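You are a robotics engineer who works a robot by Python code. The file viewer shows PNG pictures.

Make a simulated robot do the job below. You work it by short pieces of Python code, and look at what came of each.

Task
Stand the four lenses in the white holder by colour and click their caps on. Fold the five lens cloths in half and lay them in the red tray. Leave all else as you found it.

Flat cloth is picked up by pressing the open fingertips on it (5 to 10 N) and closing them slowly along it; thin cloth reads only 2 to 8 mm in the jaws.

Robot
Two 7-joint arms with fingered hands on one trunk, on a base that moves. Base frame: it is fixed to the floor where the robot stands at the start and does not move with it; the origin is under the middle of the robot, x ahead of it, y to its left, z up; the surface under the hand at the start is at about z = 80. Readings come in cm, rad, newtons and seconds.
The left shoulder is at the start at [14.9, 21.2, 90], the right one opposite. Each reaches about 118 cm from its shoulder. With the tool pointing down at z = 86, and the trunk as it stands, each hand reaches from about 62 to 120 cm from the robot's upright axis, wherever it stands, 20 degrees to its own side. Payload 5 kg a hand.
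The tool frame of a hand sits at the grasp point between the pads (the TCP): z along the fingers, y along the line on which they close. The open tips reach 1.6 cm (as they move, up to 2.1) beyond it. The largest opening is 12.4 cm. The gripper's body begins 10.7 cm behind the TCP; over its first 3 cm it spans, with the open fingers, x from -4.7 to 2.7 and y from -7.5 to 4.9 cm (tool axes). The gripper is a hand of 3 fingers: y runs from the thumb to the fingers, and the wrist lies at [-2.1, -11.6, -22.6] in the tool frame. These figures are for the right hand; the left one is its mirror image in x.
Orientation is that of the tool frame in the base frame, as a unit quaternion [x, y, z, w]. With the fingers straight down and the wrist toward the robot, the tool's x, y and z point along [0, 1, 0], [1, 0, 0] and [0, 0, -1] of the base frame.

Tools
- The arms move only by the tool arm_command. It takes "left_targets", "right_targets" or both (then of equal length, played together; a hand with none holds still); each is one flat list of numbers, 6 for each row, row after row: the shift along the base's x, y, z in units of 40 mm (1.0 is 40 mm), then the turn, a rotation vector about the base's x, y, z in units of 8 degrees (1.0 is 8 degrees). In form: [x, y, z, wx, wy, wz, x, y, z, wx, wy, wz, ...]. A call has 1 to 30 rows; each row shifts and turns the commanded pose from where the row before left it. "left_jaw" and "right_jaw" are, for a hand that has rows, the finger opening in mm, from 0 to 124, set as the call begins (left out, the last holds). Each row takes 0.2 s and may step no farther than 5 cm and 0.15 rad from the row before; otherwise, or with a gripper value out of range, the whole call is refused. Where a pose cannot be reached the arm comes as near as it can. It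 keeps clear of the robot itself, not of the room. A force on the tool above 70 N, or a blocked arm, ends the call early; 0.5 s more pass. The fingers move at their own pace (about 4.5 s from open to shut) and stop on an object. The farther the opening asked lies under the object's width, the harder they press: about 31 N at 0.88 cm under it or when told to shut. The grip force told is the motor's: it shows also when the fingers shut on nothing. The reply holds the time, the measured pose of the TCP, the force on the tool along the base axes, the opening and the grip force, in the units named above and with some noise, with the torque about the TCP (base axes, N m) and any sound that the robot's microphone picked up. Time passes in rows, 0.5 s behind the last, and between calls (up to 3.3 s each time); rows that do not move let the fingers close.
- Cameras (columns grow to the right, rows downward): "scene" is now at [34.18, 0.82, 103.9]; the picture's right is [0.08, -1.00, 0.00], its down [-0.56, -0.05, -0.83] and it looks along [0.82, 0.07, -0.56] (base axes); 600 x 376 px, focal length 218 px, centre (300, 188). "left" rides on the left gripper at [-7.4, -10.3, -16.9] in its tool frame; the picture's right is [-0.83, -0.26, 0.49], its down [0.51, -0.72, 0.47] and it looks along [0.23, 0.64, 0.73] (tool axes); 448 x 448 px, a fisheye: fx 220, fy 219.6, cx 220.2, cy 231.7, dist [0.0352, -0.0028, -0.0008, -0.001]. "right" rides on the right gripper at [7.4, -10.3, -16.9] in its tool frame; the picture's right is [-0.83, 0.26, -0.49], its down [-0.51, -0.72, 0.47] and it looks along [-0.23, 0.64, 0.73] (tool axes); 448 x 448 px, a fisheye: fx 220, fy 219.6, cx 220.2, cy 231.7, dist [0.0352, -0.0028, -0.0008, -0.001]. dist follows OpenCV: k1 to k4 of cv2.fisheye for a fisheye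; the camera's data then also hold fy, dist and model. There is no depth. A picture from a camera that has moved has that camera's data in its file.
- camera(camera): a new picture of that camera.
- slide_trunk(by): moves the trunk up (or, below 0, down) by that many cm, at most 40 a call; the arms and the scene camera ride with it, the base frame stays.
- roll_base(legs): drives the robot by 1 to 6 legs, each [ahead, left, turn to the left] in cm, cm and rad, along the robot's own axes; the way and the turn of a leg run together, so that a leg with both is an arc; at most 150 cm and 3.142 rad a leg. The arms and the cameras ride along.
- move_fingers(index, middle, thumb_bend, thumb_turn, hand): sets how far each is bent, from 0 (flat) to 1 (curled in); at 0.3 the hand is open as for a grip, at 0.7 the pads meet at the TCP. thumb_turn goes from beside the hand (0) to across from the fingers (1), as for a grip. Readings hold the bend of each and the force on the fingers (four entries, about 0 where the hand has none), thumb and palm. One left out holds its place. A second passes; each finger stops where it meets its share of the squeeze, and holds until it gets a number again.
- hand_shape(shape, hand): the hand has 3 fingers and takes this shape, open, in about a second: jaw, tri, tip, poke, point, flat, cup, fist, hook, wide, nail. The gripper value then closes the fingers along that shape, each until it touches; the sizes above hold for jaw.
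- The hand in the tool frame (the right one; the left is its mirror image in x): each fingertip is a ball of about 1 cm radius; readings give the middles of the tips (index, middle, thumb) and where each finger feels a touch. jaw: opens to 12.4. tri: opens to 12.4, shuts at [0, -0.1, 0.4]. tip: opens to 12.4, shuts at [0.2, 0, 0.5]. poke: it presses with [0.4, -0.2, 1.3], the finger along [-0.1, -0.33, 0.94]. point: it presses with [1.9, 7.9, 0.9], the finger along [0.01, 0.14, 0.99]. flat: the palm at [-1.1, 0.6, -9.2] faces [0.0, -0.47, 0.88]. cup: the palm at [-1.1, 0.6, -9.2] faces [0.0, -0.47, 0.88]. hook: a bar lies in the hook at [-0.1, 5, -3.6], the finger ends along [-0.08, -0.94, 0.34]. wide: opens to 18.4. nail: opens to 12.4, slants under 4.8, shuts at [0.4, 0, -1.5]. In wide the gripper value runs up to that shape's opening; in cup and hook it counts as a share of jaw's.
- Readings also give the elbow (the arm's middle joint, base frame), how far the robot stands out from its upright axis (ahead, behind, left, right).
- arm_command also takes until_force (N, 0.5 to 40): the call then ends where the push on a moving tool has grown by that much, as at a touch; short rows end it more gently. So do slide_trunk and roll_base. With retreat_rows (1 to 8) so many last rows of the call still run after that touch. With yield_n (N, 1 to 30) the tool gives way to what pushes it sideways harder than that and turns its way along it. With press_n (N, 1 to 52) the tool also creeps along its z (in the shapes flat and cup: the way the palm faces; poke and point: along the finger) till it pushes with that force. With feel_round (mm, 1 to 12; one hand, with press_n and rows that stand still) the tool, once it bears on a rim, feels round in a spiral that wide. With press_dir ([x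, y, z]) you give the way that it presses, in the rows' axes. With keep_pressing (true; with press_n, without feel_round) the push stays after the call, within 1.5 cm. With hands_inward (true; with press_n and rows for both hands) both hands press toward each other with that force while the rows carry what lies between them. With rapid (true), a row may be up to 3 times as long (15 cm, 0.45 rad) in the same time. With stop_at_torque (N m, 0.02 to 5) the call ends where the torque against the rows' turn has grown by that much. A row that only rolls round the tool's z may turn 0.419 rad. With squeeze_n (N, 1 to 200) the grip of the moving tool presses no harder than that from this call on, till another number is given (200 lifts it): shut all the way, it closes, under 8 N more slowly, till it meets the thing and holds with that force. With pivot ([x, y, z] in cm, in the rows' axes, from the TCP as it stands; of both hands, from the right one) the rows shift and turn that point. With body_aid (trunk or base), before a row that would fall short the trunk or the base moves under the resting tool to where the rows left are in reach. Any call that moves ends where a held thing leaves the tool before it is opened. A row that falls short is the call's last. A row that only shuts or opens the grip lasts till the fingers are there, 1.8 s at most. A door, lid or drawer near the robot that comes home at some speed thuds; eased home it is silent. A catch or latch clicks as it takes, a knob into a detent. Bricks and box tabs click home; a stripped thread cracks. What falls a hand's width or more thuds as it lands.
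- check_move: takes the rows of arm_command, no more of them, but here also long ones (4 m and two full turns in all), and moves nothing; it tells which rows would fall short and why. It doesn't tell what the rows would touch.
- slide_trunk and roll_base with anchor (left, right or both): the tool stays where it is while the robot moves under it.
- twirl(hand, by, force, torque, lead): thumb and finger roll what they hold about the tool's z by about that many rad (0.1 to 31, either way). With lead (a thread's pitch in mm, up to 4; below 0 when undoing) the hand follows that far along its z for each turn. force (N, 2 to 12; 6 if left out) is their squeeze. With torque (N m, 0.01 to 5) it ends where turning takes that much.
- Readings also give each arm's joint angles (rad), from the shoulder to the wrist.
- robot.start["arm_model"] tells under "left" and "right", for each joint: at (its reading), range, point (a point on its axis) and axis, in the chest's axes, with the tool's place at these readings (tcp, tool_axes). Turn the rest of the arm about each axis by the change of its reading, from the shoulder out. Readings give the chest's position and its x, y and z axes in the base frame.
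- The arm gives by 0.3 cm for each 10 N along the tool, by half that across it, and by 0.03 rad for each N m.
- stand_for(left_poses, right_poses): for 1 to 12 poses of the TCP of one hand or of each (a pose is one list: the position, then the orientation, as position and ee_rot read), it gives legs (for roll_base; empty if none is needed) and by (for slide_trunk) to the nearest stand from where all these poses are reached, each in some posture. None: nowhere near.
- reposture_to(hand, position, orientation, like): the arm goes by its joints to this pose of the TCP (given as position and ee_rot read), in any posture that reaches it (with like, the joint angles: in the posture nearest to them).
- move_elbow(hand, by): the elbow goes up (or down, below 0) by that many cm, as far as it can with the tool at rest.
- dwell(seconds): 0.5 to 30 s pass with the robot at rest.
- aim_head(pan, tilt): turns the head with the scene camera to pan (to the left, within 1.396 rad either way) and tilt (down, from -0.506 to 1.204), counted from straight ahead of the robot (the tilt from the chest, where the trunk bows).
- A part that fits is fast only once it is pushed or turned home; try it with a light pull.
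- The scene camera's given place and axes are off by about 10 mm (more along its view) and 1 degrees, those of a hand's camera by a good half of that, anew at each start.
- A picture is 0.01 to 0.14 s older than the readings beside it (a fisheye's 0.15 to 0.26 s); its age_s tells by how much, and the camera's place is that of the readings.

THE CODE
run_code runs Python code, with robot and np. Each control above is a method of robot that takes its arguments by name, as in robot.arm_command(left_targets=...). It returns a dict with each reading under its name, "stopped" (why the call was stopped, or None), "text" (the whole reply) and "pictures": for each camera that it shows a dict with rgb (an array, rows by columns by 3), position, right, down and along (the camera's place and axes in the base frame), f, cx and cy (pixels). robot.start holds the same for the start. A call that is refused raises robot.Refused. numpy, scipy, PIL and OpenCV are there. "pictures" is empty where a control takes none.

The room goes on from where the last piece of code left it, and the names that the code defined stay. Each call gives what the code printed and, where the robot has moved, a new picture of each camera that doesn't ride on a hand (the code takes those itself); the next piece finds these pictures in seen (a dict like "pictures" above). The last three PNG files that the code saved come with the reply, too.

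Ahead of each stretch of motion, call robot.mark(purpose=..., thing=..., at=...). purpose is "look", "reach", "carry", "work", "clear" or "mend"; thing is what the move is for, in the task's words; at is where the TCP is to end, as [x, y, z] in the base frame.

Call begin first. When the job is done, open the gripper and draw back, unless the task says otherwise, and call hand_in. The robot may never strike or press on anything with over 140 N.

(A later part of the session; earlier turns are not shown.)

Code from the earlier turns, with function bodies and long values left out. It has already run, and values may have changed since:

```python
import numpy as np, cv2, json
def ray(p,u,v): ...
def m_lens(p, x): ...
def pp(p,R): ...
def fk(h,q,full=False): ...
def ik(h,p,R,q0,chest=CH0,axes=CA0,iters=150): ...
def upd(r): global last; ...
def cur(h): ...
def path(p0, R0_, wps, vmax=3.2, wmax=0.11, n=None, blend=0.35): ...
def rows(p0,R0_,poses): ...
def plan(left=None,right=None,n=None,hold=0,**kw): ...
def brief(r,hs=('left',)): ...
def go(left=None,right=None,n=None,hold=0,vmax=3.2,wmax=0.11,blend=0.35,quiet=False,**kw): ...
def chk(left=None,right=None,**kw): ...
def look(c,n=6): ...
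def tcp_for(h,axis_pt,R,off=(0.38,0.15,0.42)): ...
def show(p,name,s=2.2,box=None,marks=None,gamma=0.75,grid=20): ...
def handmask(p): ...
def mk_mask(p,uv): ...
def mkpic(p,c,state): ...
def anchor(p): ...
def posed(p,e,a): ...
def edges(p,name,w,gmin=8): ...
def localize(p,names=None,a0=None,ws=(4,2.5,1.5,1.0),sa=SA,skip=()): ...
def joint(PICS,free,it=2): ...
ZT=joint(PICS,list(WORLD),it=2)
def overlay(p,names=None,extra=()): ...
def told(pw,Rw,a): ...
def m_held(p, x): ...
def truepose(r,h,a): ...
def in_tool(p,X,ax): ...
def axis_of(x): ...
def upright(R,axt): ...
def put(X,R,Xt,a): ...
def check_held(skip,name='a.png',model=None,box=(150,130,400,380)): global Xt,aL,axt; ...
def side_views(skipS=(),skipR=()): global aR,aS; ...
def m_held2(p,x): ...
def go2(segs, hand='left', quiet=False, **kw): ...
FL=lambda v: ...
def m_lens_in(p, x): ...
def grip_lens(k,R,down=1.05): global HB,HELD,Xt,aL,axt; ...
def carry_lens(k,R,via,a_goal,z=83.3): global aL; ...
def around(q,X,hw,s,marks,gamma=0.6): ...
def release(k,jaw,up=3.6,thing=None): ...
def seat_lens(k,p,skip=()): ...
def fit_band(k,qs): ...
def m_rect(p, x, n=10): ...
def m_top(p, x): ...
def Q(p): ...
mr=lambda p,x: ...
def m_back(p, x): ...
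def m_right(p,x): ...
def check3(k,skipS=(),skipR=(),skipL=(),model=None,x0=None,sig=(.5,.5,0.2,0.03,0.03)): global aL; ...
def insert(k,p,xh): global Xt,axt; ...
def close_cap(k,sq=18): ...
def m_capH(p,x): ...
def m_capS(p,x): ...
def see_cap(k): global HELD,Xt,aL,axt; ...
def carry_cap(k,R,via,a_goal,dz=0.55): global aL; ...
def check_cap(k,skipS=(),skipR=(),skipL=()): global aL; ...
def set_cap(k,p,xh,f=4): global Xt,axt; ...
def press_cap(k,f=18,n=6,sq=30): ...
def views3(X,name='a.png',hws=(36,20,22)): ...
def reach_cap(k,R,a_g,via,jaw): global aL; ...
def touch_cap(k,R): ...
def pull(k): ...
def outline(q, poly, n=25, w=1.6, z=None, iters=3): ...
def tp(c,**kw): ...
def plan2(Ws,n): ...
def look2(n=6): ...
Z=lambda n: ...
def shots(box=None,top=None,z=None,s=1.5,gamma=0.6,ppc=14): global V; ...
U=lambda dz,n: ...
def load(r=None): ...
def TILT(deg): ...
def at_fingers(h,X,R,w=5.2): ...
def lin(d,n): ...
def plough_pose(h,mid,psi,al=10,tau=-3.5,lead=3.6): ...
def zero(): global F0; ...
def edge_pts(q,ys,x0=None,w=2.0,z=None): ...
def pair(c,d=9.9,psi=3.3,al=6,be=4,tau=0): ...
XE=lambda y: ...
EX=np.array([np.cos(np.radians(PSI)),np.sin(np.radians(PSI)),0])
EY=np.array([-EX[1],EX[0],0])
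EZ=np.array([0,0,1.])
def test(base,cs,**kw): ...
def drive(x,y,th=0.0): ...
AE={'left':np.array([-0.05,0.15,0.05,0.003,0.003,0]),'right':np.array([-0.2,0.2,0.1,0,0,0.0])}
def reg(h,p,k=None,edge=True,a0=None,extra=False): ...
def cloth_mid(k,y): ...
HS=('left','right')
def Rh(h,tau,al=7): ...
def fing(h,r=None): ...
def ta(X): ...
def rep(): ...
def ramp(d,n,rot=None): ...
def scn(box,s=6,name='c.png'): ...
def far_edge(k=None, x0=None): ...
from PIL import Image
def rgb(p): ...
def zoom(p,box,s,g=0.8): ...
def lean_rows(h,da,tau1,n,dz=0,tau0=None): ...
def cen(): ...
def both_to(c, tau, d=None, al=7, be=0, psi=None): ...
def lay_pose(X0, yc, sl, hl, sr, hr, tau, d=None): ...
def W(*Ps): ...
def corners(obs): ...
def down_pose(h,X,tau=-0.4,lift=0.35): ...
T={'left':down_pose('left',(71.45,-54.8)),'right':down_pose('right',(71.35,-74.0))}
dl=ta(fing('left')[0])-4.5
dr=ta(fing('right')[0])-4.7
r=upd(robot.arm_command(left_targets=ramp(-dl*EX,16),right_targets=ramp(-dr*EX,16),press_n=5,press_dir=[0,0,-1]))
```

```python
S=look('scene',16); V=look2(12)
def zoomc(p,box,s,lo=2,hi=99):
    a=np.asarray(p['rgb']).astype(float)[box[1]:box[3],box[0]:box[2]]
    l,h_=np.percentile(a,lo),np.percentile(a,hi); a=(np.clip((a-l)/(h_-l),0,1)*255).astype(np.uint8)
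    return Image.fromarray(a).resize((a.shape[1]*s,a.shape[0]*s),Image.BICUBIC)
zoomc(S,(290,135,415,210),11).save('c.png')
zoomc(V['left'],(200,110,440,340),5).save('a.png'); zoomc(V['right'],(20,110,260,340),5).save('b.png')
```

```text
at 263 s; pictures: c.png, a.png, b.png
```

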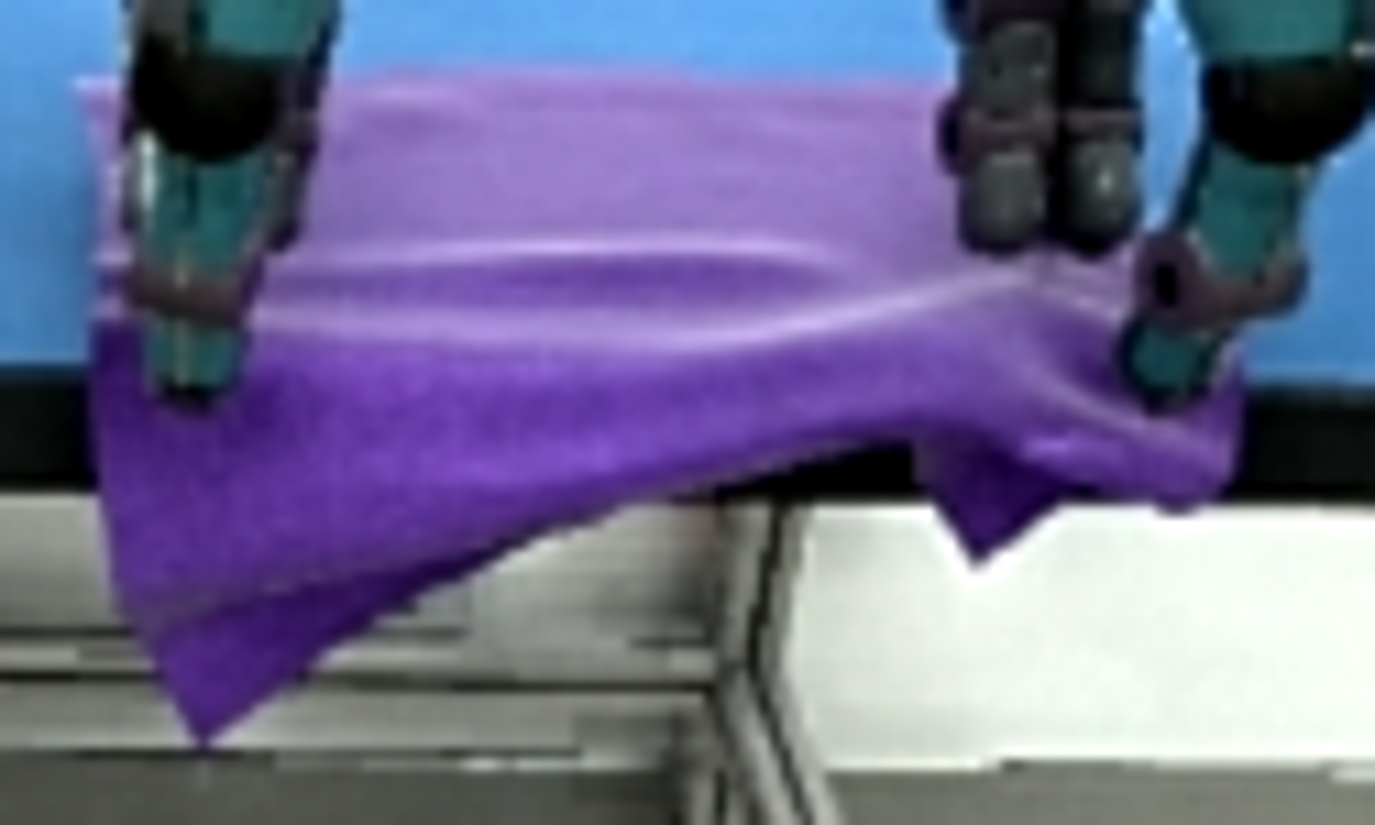

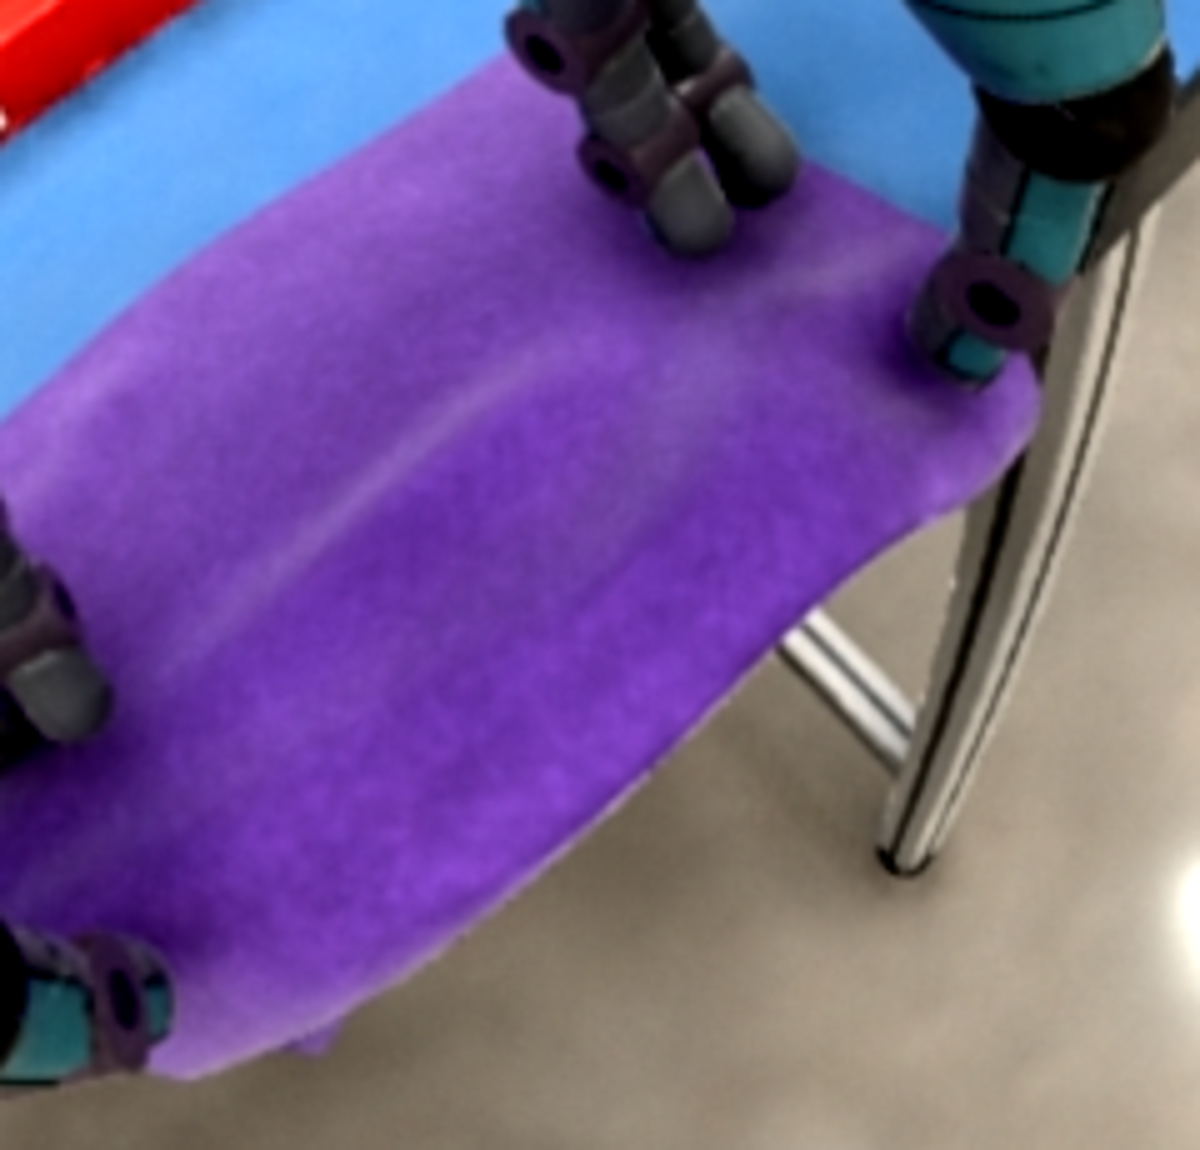

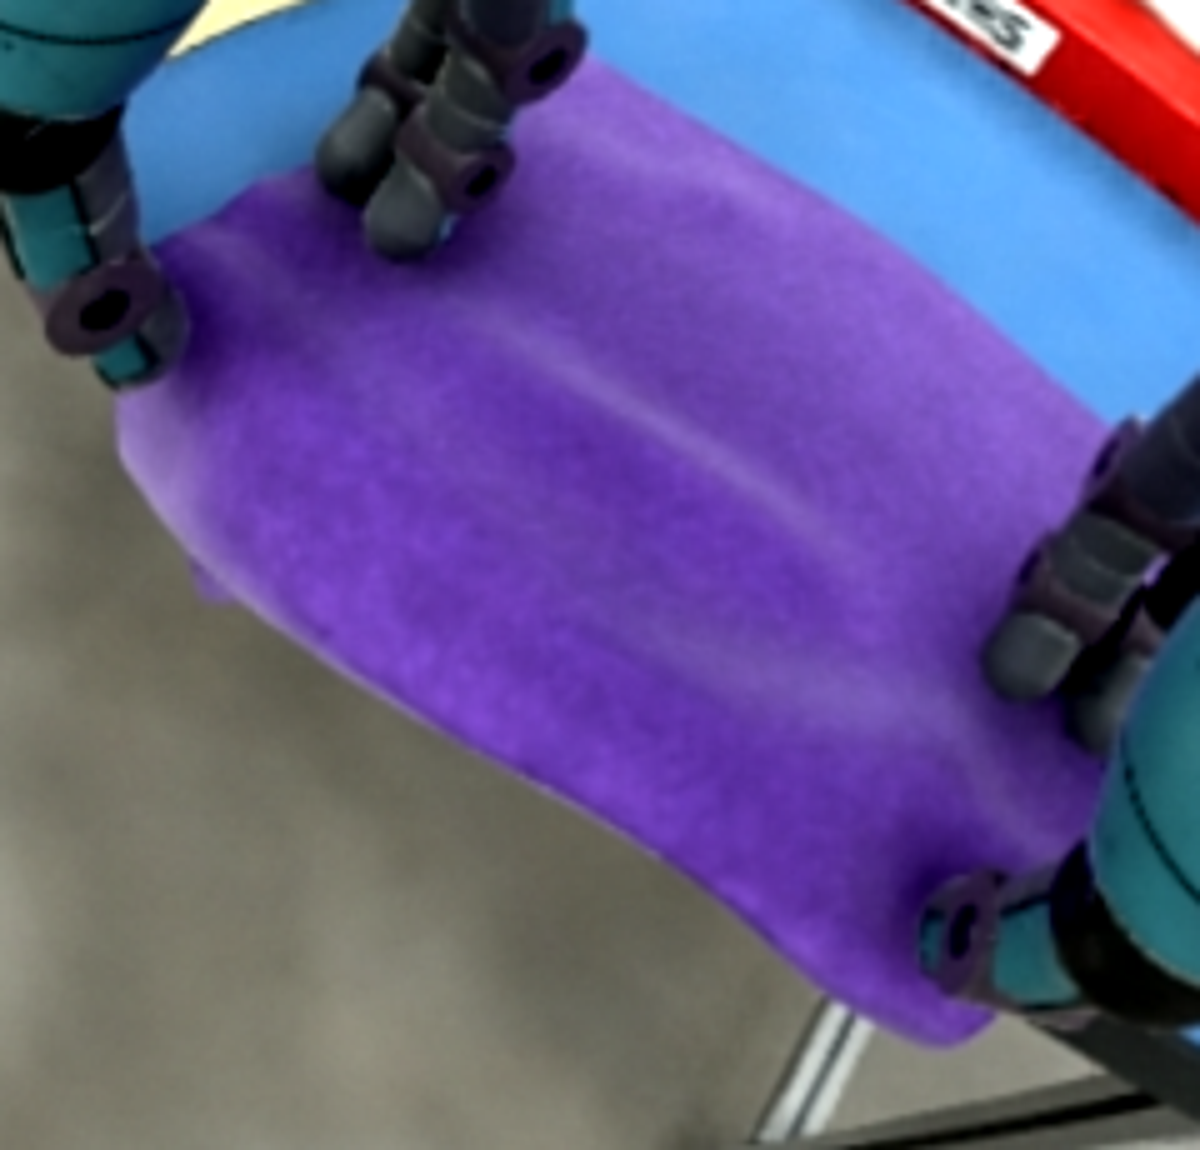

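```python
robot.mark(purpose='mend',thing='purple lens cloth',at=[50.5,-66.7,81.3])
dl=ta(fing('left')[0])-1.8; dr=ta(fing('right')[0])-0.9
r=upd(robot.arm_command(left_targets=ramp(-dl*EX,9),right_targets=ramp(-dr*EX,9),press_n=4.5,press_dir=[0,0,-1])); brief(r,HS); rep(); load()
shots(top=(44,82,-83,-47),ppc=16); scn((270,120,450,240),7)
```

```text
t 265.7 stopped: None
  left [50.25, -57.34, 81.54] F [3.6, 0.1, 4.6] T [-0.03, -0.25, -0.08] w 4.45 g 0.1 [0.0, 0.0, 0.0, 0.1, 0.0, 0.0] tips [[-0.76, 3.23, 0.53], [1.63, 3.25, 0.52], [0.01, -3.25, 0.35]] q [2.222, 0.545, -1.091, 2.028, 0.983, -1.808, 1.192] el [31.51, -14.71, 85.79]
  right [50.68, -76.09, 81.22] F [0.3, 0.5, 5.1] T [-0.04, -0.26, -0.08] w 4.42 g 0.1 [2.9, 0.0, 0.0, 0.0, 0.0, 0.0] tips [[0.95, 3.28, 0.47], [-1.63, 2.94, 0.38], [-0.01, -3.28, 0.4]] q [2.335, 0.972, -1.222, 2.08, -1.936, 1.461, -2.243] el [18.11, -116.59, 90.5]
  >> left joints allow a turn about the tool's z of: [4.014, -1.92]
  >> right joints allow a turn about the tool's z of: [5.411, -0.524]
   left edge dist/height  index 1.59 1.13  middle 1.91 1.14  thumb -4.75 1.27 y [-56.9 -54.5 -55.7]
   right edge dist/height  index 0.79 1.22  middle 0.75 1.30  thumb -5.62 1.26 y [-73.8 -76.4 -75.9]
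   left F [ 3.8 -0.2  5.1] centre of pressure x,y 2.1 0.6
   right F [0.9 0.4 4.9] centre of pressure x,y 3.2 -0.5
at 267 s; pictures: scene, a.png, b.png, c.png
```

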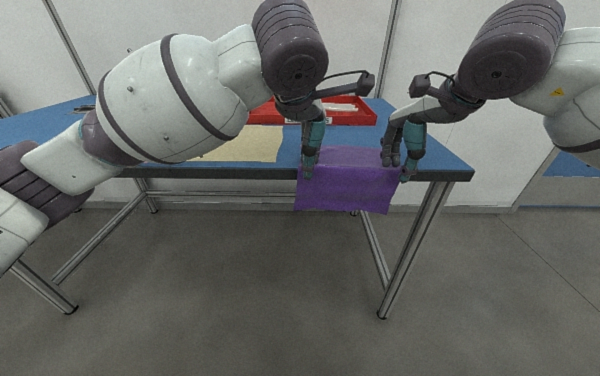

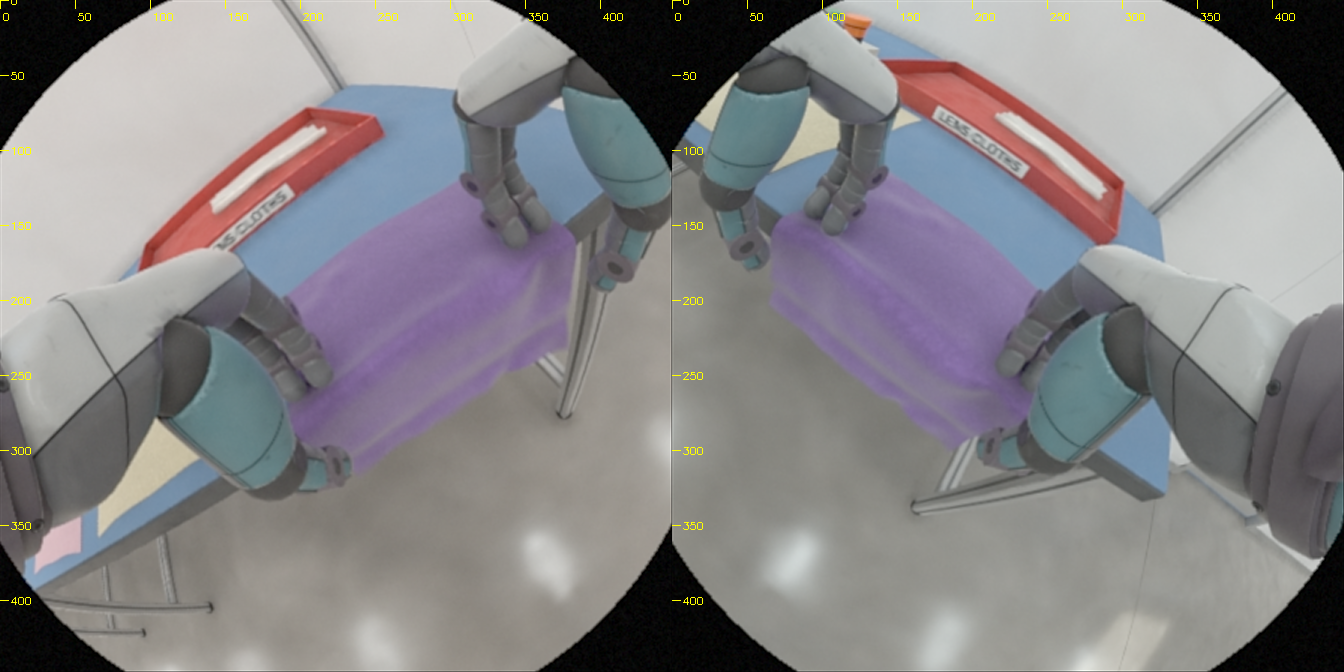

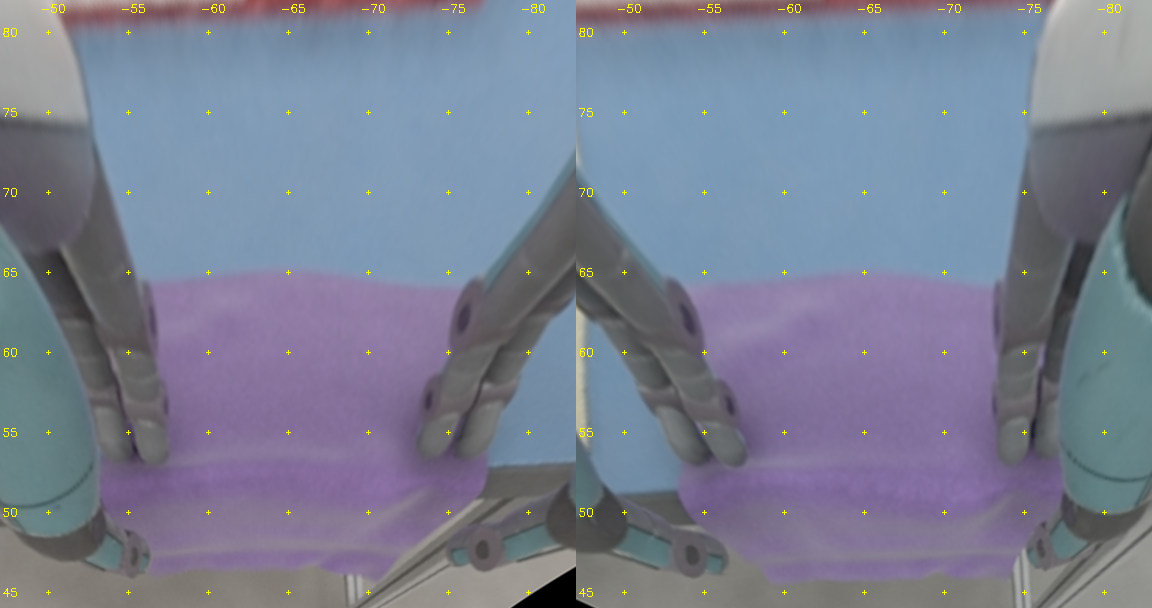

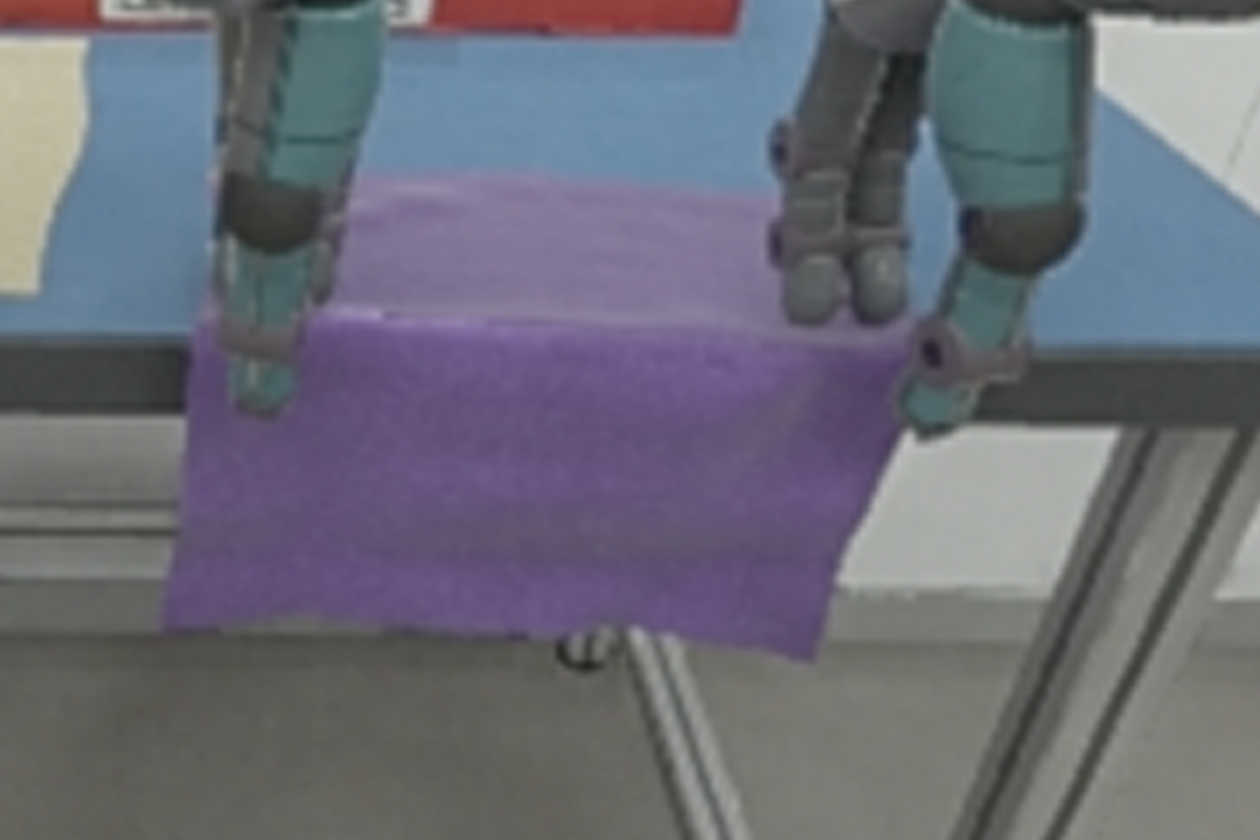

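```python
robot.mark(purpose='work',thing='purple lens cloth',at=[52.8,-66.6,81.3])
r=upd(robot.arm_command(left_targets=ramp(1.7*EX,8),right_targets=ramp(3.0*EX,8),press_n=6,press_dir=[0,0,-1])); brief(r,HS); rep(); load()
shots(top=(44,82,-83,-47),ppc=16); scn((270,120,450,240),7)
```

```text
t 269.3 stopped: None
  left [51.59, -57.26, 81.48] F [-4.9, -0.2, 7.1] T [-0.1, -0.27, -0.04] w 4.37 g 0.1 [3.7, 0.0, 0.1, 0.0, 0.1, 0.0] tips [[-0.76, 3.23, 0.53], [1.49, 3.1, 0.43], [0.01, -3.25, 0.35]] q [2.218, 0.539, -1.091, 1.991, 0.974, -1.789, 1.164] el [31.5, -14.91, 85.58]
  right [53.36, -75.95, 81.21] F [-5.5, 0.5, 6.3] T [-0.12, -0.23, -0.08] w 4.42 g 0.1 [0.1, 0.0, 0.1, 0.0, 0.1, 0.0] tips [[0.88, 3.1, 0.46], [-1.66, 3.08, 0.45], [-0.01, -3.28, 0.4]] q [2.33, 0.934, -1.227, 2.005, -1.948, 1.452, -2.281] el [19.5, -115.41, 90.3]
  >> left joints allow a turn about the tool's z of: [3.84, -2.094]
  >> right joints allow a turn about the tool's z of: [5.411, -0.524]
   left edge dist/height  index 2.93 1.07  middle 3.08 1.16  thumb -3.40 1.21 y [-56.8 -54.6 -55.6]
   right edge dist/height  index 3.30 1.20  middle 3.57 1.22  thumb -2.94 1.26 y [-73.8 -76.3 -75.8]
   left F [-4.7 -0.5  7.6] centre of pressure x,y 3.2 -0.4
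   right F [-4.9  0.4  6.1] centre of pressure x,y 3.4 -1.7
at 271 s; pictures: scene, a.png, b.png, c.png
```

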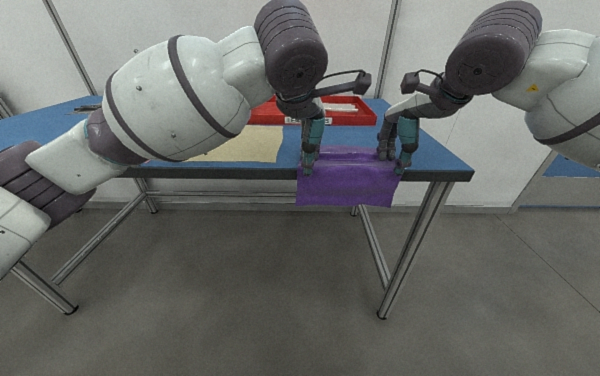

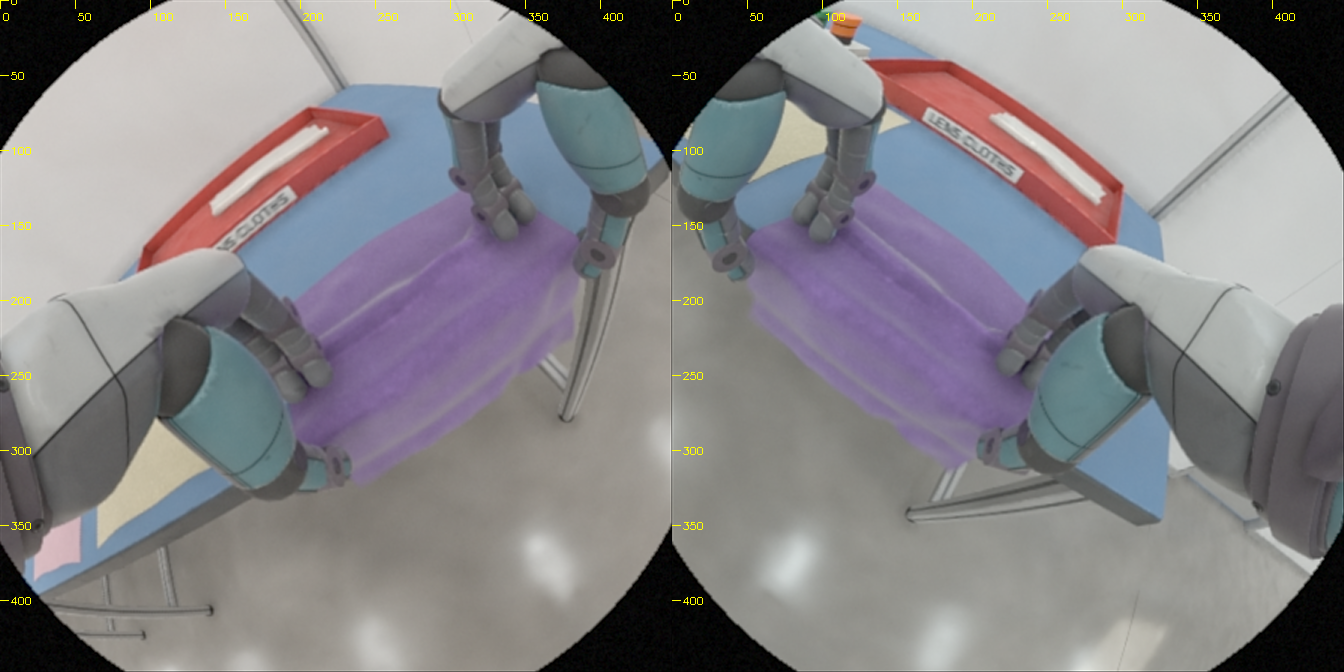

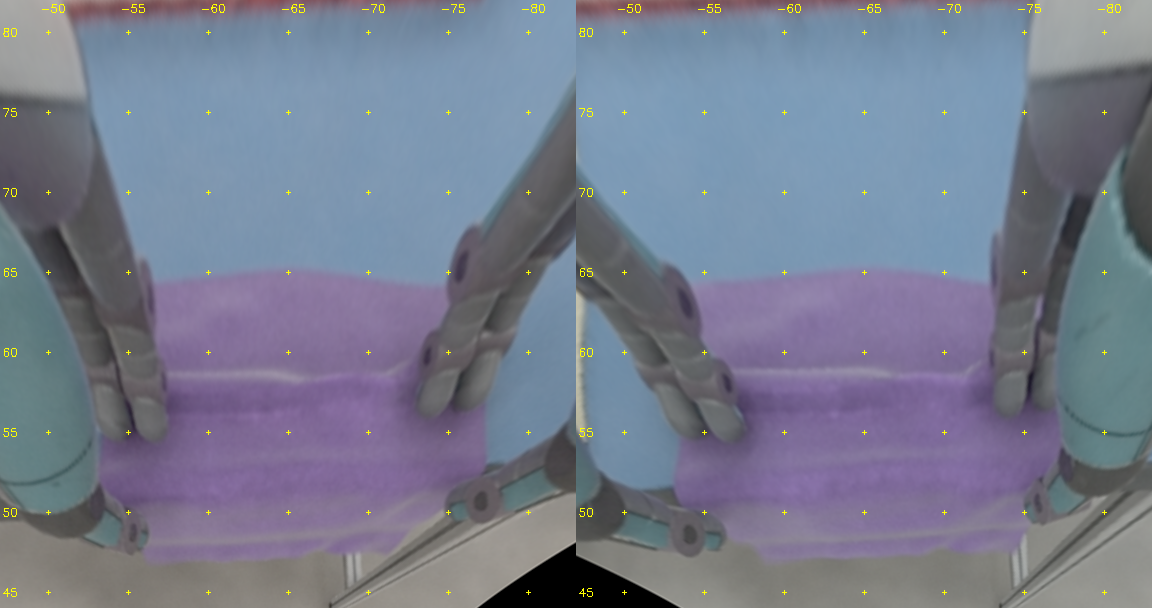

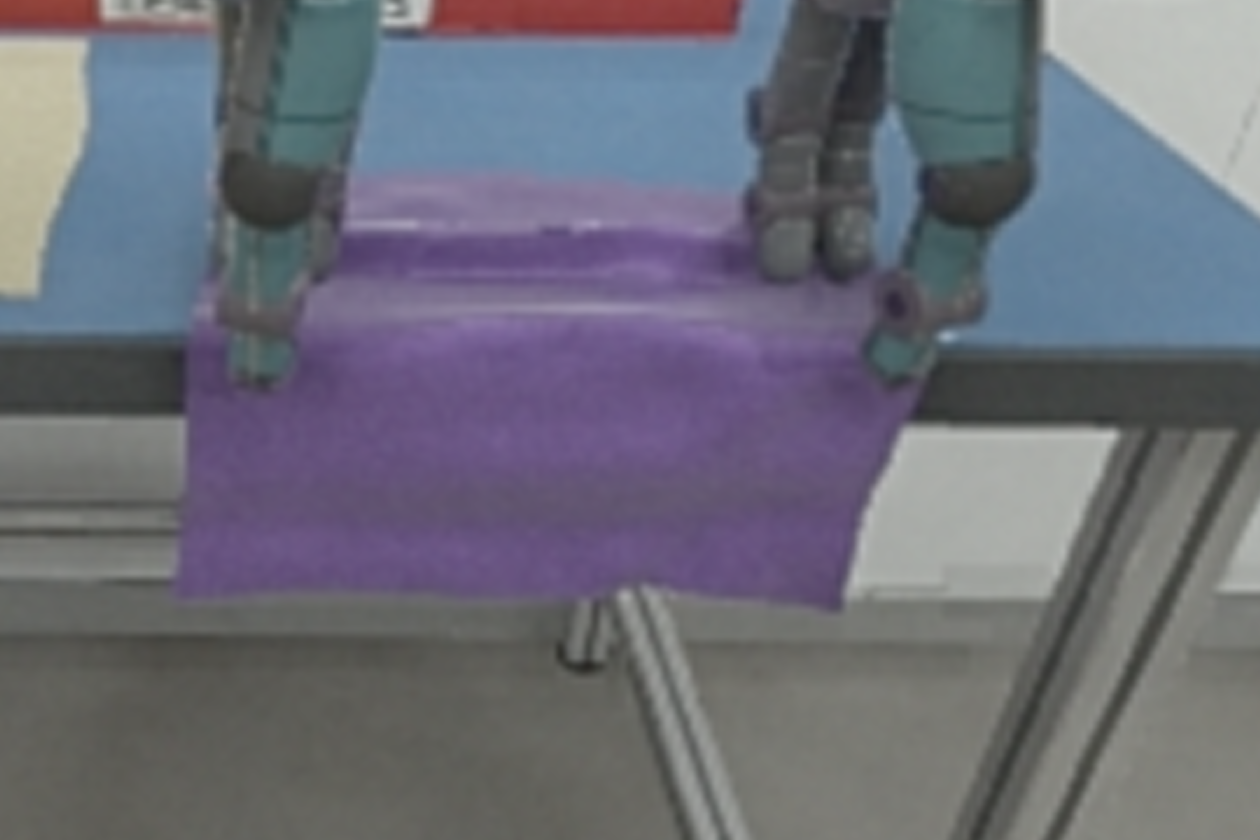

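```python
def hang(p,u,v,a=-0.3):
    # point where a pixel's ray meets the bench's front plane
    d=ray(p,u,v); o=np.array(p['position']); t=(a-ta(o))/(d@EX); X=o+t*d; return X
S=look('scene',6)
for u,v in((270+175/7,120+598/7),(270+845/7,120+610/7)):
    X=hang(S,u,v); print(X.round(1),'hang',round(ZT-X[2],1))
a={h+'_targets':lean_rows(h,4.1-ta(fing(h)[0]),30,9,dz=0.12) for h in HS}
r=upd(robot.arm_command(**a,press_n=3,press_dir=[0,0,-1])); brief(r,HS); rep(); load()
shots(); scn((270,120,450,240),7)
```

```text
[ 51.3 -53.6  68.7] hang 11.4
[ 52.8 -78.6  68.5] hang 11.6
t 272.9 stopped: None
  left [53.08, -57.2, 79.96] F [-0.3, 0.2, 0.6] T [-0.03, 0.08, -0.03] w 4.42 g 0.0 [0.0, 0.0, 0.0, 0.1, 0.0, 0.0] tips [[-0.82, 3.11, 0.46], [1.61, 3.17, 0.52], [0.01, -3.25, 0.35]] q [2.155, 0.606, -1.251, 2.225, 0.387, -1.688, 1.267] el [29.72, -12.29, 82.71]
  right [54.36, -75.89, 79.6] F [-3.4, 0.4, 1.4] T [-0.06, 0.0, -0.12] w 4.47 g 0.1 [0.0, 0.0, 0.0, 0.0, 0.0, 0.0] tips [[0.81, 3.18, 0.52], [-1.57, 3.3, 0.53], [-0.05, -3.46, 0.39]] q [2.142, 1.075, -1.229, 2.272, -2.58, 1.168, -2.047] el [13.6, -119.42, 85.61]
  >> left joints allow a turn about the tool's z of: [4.363, -1.396]
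  >> right joints allow a turn about the tool's z of: [5.411, -0.698]
   left edge dist/height  index 4.14 1.12  middle 4.47 1.25  thumb -1.33 -1.83 y [-56.8 -54.4 -55.6]
   right edge dist/height  index 4.23 1.11  middle 4.61 1.30  thumb -1.46 -1.98 y [-73.8 -76.1 -75.8]
   left F [-0.1 -0.1  1.1] centre of pressure x,y -15.3 2.9
   right F [-2.8  0.3  1.2] centre of pressure x,y -4.2 -3.7
at 273 s; pictures: scene, a.png, c.png
```

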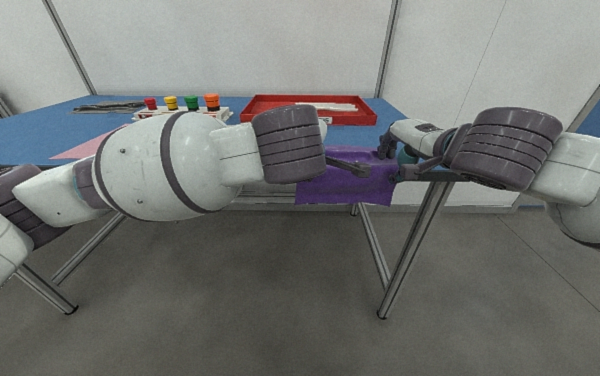

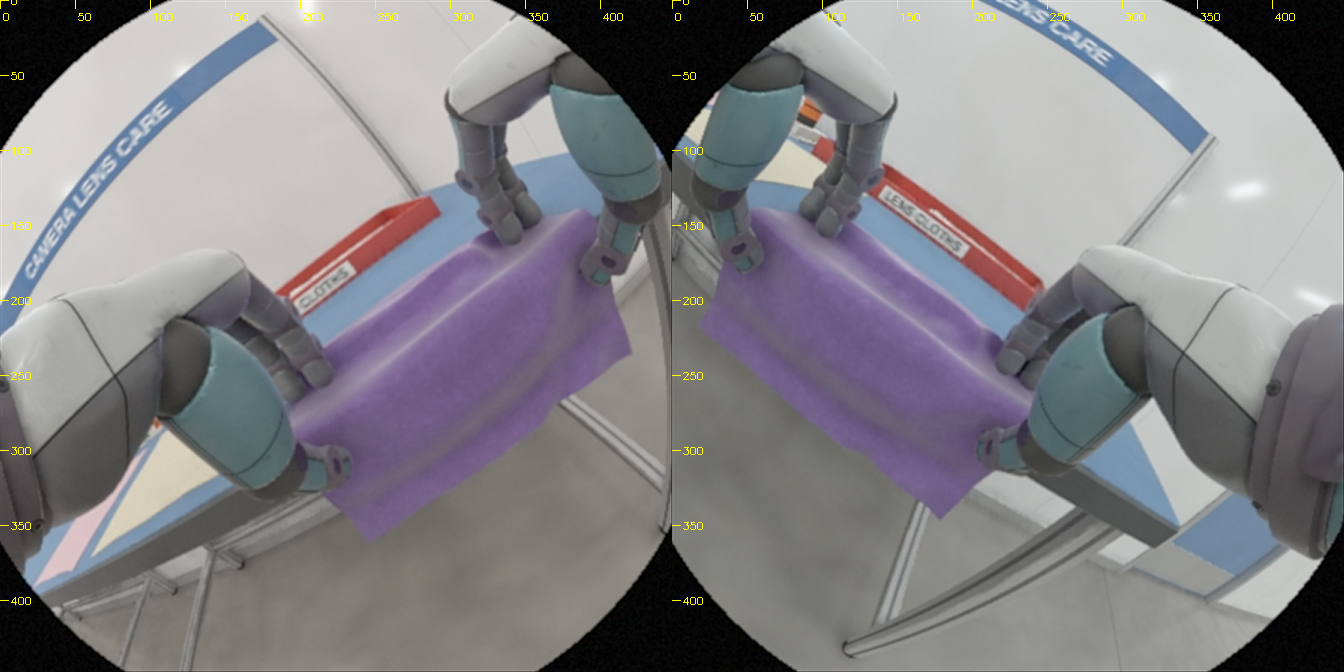

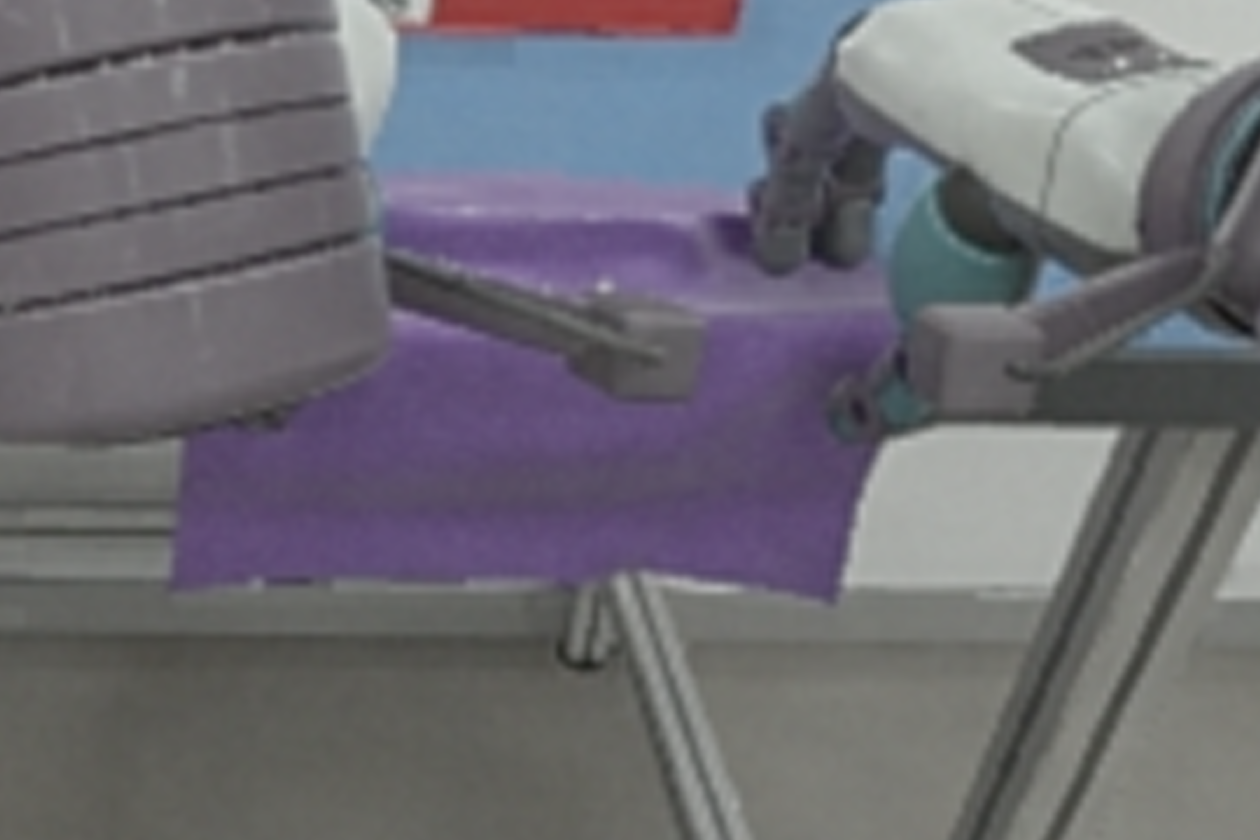

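```python
def close_rows(h,n=11):
    Fg,Th=fing(h); Ma=(ta(Fg)+ta(Th))/2; Mz=(Fg[2]+Th[2])/2-ZT
    d=(-0.5-Ma)*EX+(0.62-Mz)*EZ; print(h,'shift',round(-0.5-Ma,2),round(0.62-Mz,2))
    return Z(1)+ramp(d,n)+Z(2)
r=upd(robot.arm_command(left_targets=close_rows('left'),right_targets=close_rows('right'),left_jaw=0,right_jaw=0,squeeze_n=12)); brief(r,HS); rep(); load()
shots()
```

```text
left shift -1.99 0.94
right shift -1.98 1.01
t 277.4 stopped: None
  left [51.08, -57.26, 80.86] F [0.7, 0.4, 2.2] T [-0.03, 0.0, 0.01] w 0.75 g 11.9 [0.1, 0.0, 0.0, 0.1, 0.0, 0.1] tips [[-0.85, 0.9, 0.32], [1.56, 1.03, 0.36], [-0.18, -1.09, 0.19]] q [2.161, 0.6, -1.234, 2.269, 0.401, -1.738, 1.272] el [29.9, -12.49, 82.89]
  right [52.41, -76.01, 80.58] F [0.1, 0.9, 2.7] T [0.02, -0.14, -0.07] w 0.75 g 12.1 [0.0, 0.1, 0.1, 0.0, 0.0, 0.0] tips [[0.85, 0.85, 0.43], [-1.66, 1.04, 0.32], [0.18, -1.12, 0.22]] q [2.15, 1.098, -1.211, 2.32, -2.559, 1.196, -2.039] el [12.79, -119.99, 86.1]
  >> left joints allow a turn about the tool's z of: [4.538, -0.349]
  >> right joints allow a turn about the tool's z of: [5.411, -0.698]
   left edge dist/height  index 0.16 1.07  middle 0.53 1.25  thumb -1.56 0.25 y [-56.8 -54.4 -56. ]
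   right edge dist/height  index 0.22 1.03  middle 0.61 1.36  thumb -1.51 0.28 y [-74.3 -76.7 -75.3]
   left F [0.9 0.1 2.7] centre of pressure x,y -3.8 1.1
   right F [0.7 0.8 2.5] centre of pressure x,y 1.6 1.2
at 278 s; pictures: scene, a.png
```

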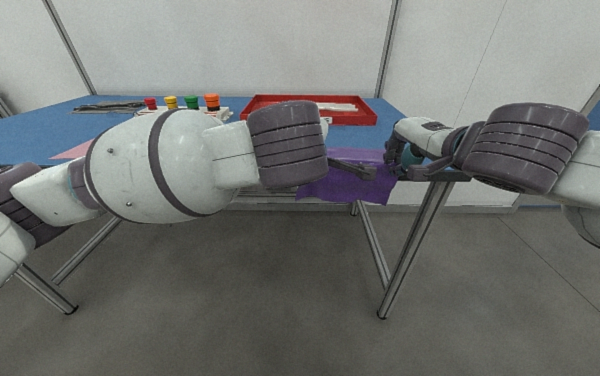

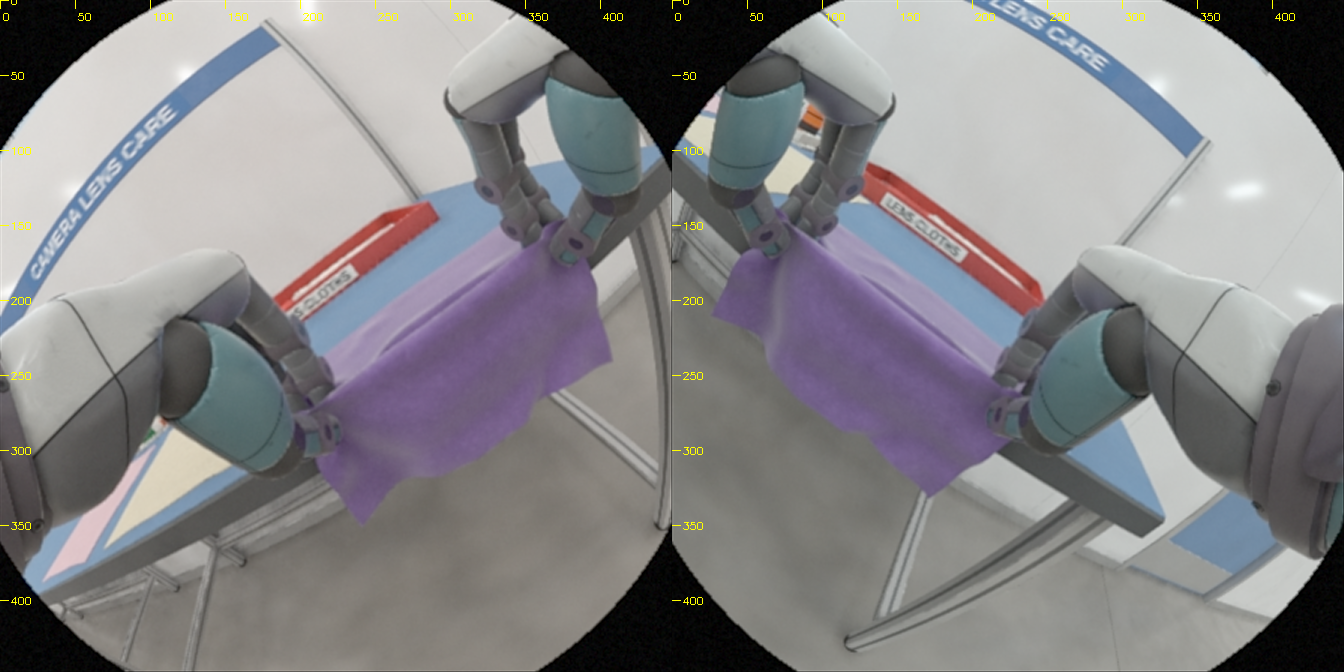

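```python
robot.mark(purpose='carry',thing='purple lens cloth',at=[93.5,-63.5,83])
def lift_wps(offs):
    o={}
    for h in HS:
        p,R=cur(h); o[h]=[(p+dx*EX+dy*EY+dz*EZ,Rh(h,tau)) for dx,dy,dz,tau in offs]
    return o
r=go(**lift_wps([(-0.3,0,4,24),(0.5,0,11,14),(9,1.0,18,3),(24,2.0,18,-2)]),vmax=2.8,squeeze_n=16,hold=2)
shots(); scn((270,50,430,170),7)
```

```text
t 281.9 stopped: None
  left [74.9, -53.99, 98.79] F [0.1, -1.6, -0.6] T [-0.05, -0.05, -0.01] w 0.39 g 15.8 [0.1, 0.0, 0.1, 0.0, 0.0, 0.0] tips [[-0.76, 0.77, 0.52], [1.55, 0.77, 0.37], [-0.18, -1.09, 0.19]] q [2.527, 0.283, -1.084, 1.058, 1.059, -1.621, 0.609] el [34.89, -26.49, 99.41]
  right [76.24, -72.63, 98.41] F [-0.7, 2.2, -0.2] T [-0.05, -0.12, -0.06] w 0.13 g 16.2 [0.0, 0.0, 0.1, 0.0, 0.0, 0.0] tips [[0.8, 0.64, 0.45], [-1.59, 0.62, 0.4], [0.12, -1.28, 0.26]] q [2.571, 0.431, -1.19, 1.028, -1.881, 1.501, -2.77] el [32.09, -96.1, 100.57]
  >> left joints allow a turn about the tool's z of: [1.222, -1.396]
  >> right joints allow a turn about the tool's z of: [1.396, -0.175]
at 282 s; pictures: scene, a.png, c.png
```

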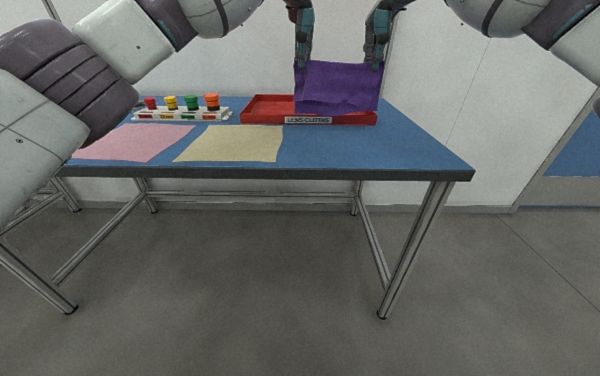

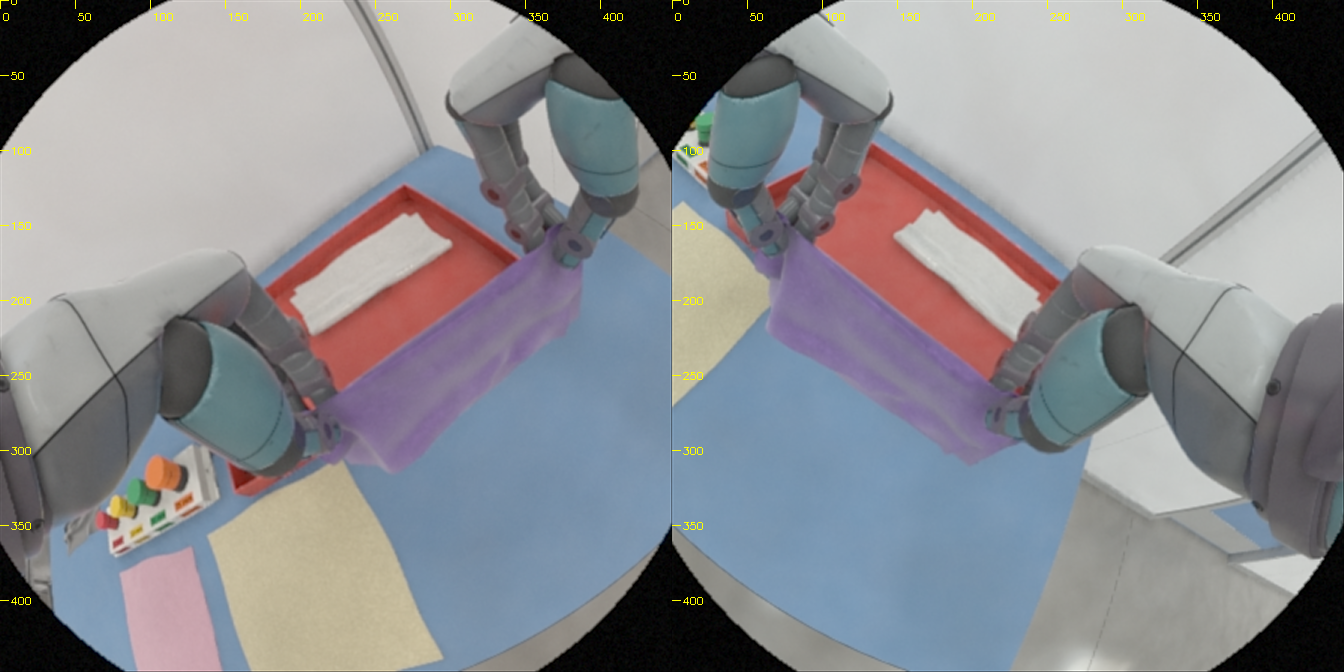

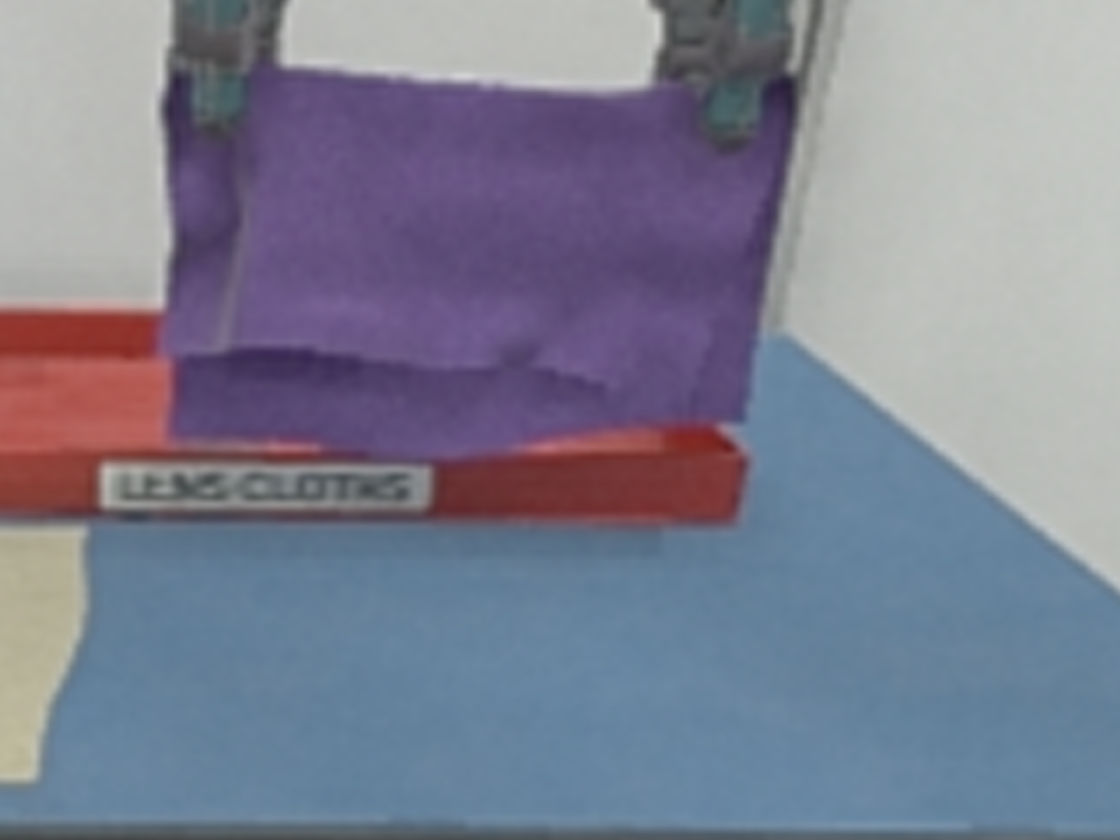

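```python
S=look('scene',10); V=look2(10)
am=(AE['left'][:3]+AE['right'][:3])/2; c=cen()+am; a_c=ta(c)
# scene camera's own offset from the base error
for n,(u,v) in {'near-left':(160,355),'far-left':(170,437),'near-mid':(450,367),'far-mid':(440,460),'near-right':(700,420),'far-right':(745,420),'thumbL':(217,138),'thumbR':(730,150)}.items():
    X=hang(S,270+u/7,50+v/7,a_c-(1.1 if 'thumb' in n else 0)); d=X-c; print(n,np.round([d@EY,d[2]],1))
zoomc(V['left'],(190,130,410,330),5).save('a.png'); zoomc(V['right'],(30,120,250,320),5).save('b.png')
print(cur('left')[0],cur('right')[0],AE)
```

```text
near-left [11.2 -9.8]
far-left [ 10.8 -13.2]
near-mid [ -1.1 -10.2]
far-mid [ -1.  -14.1]
near-right [-12.  -12.3]
far-right [-14.  -12.3]
thumbL [ 8.9 -1.5]
thumbR [-10.9  -1.8]
[ 74.9  -53.99  98.79] [ 76.24 -72.63  98.41] {'left': array([0.   , 1.4  , 0.15 , 0.003, 0.003, 0.   ]), 'right': array([-0.15,  0.75,  0.5 ,  0.  ,  0.  ,  0.  ])}
at 282 s; pictures: a.png, b.png
```

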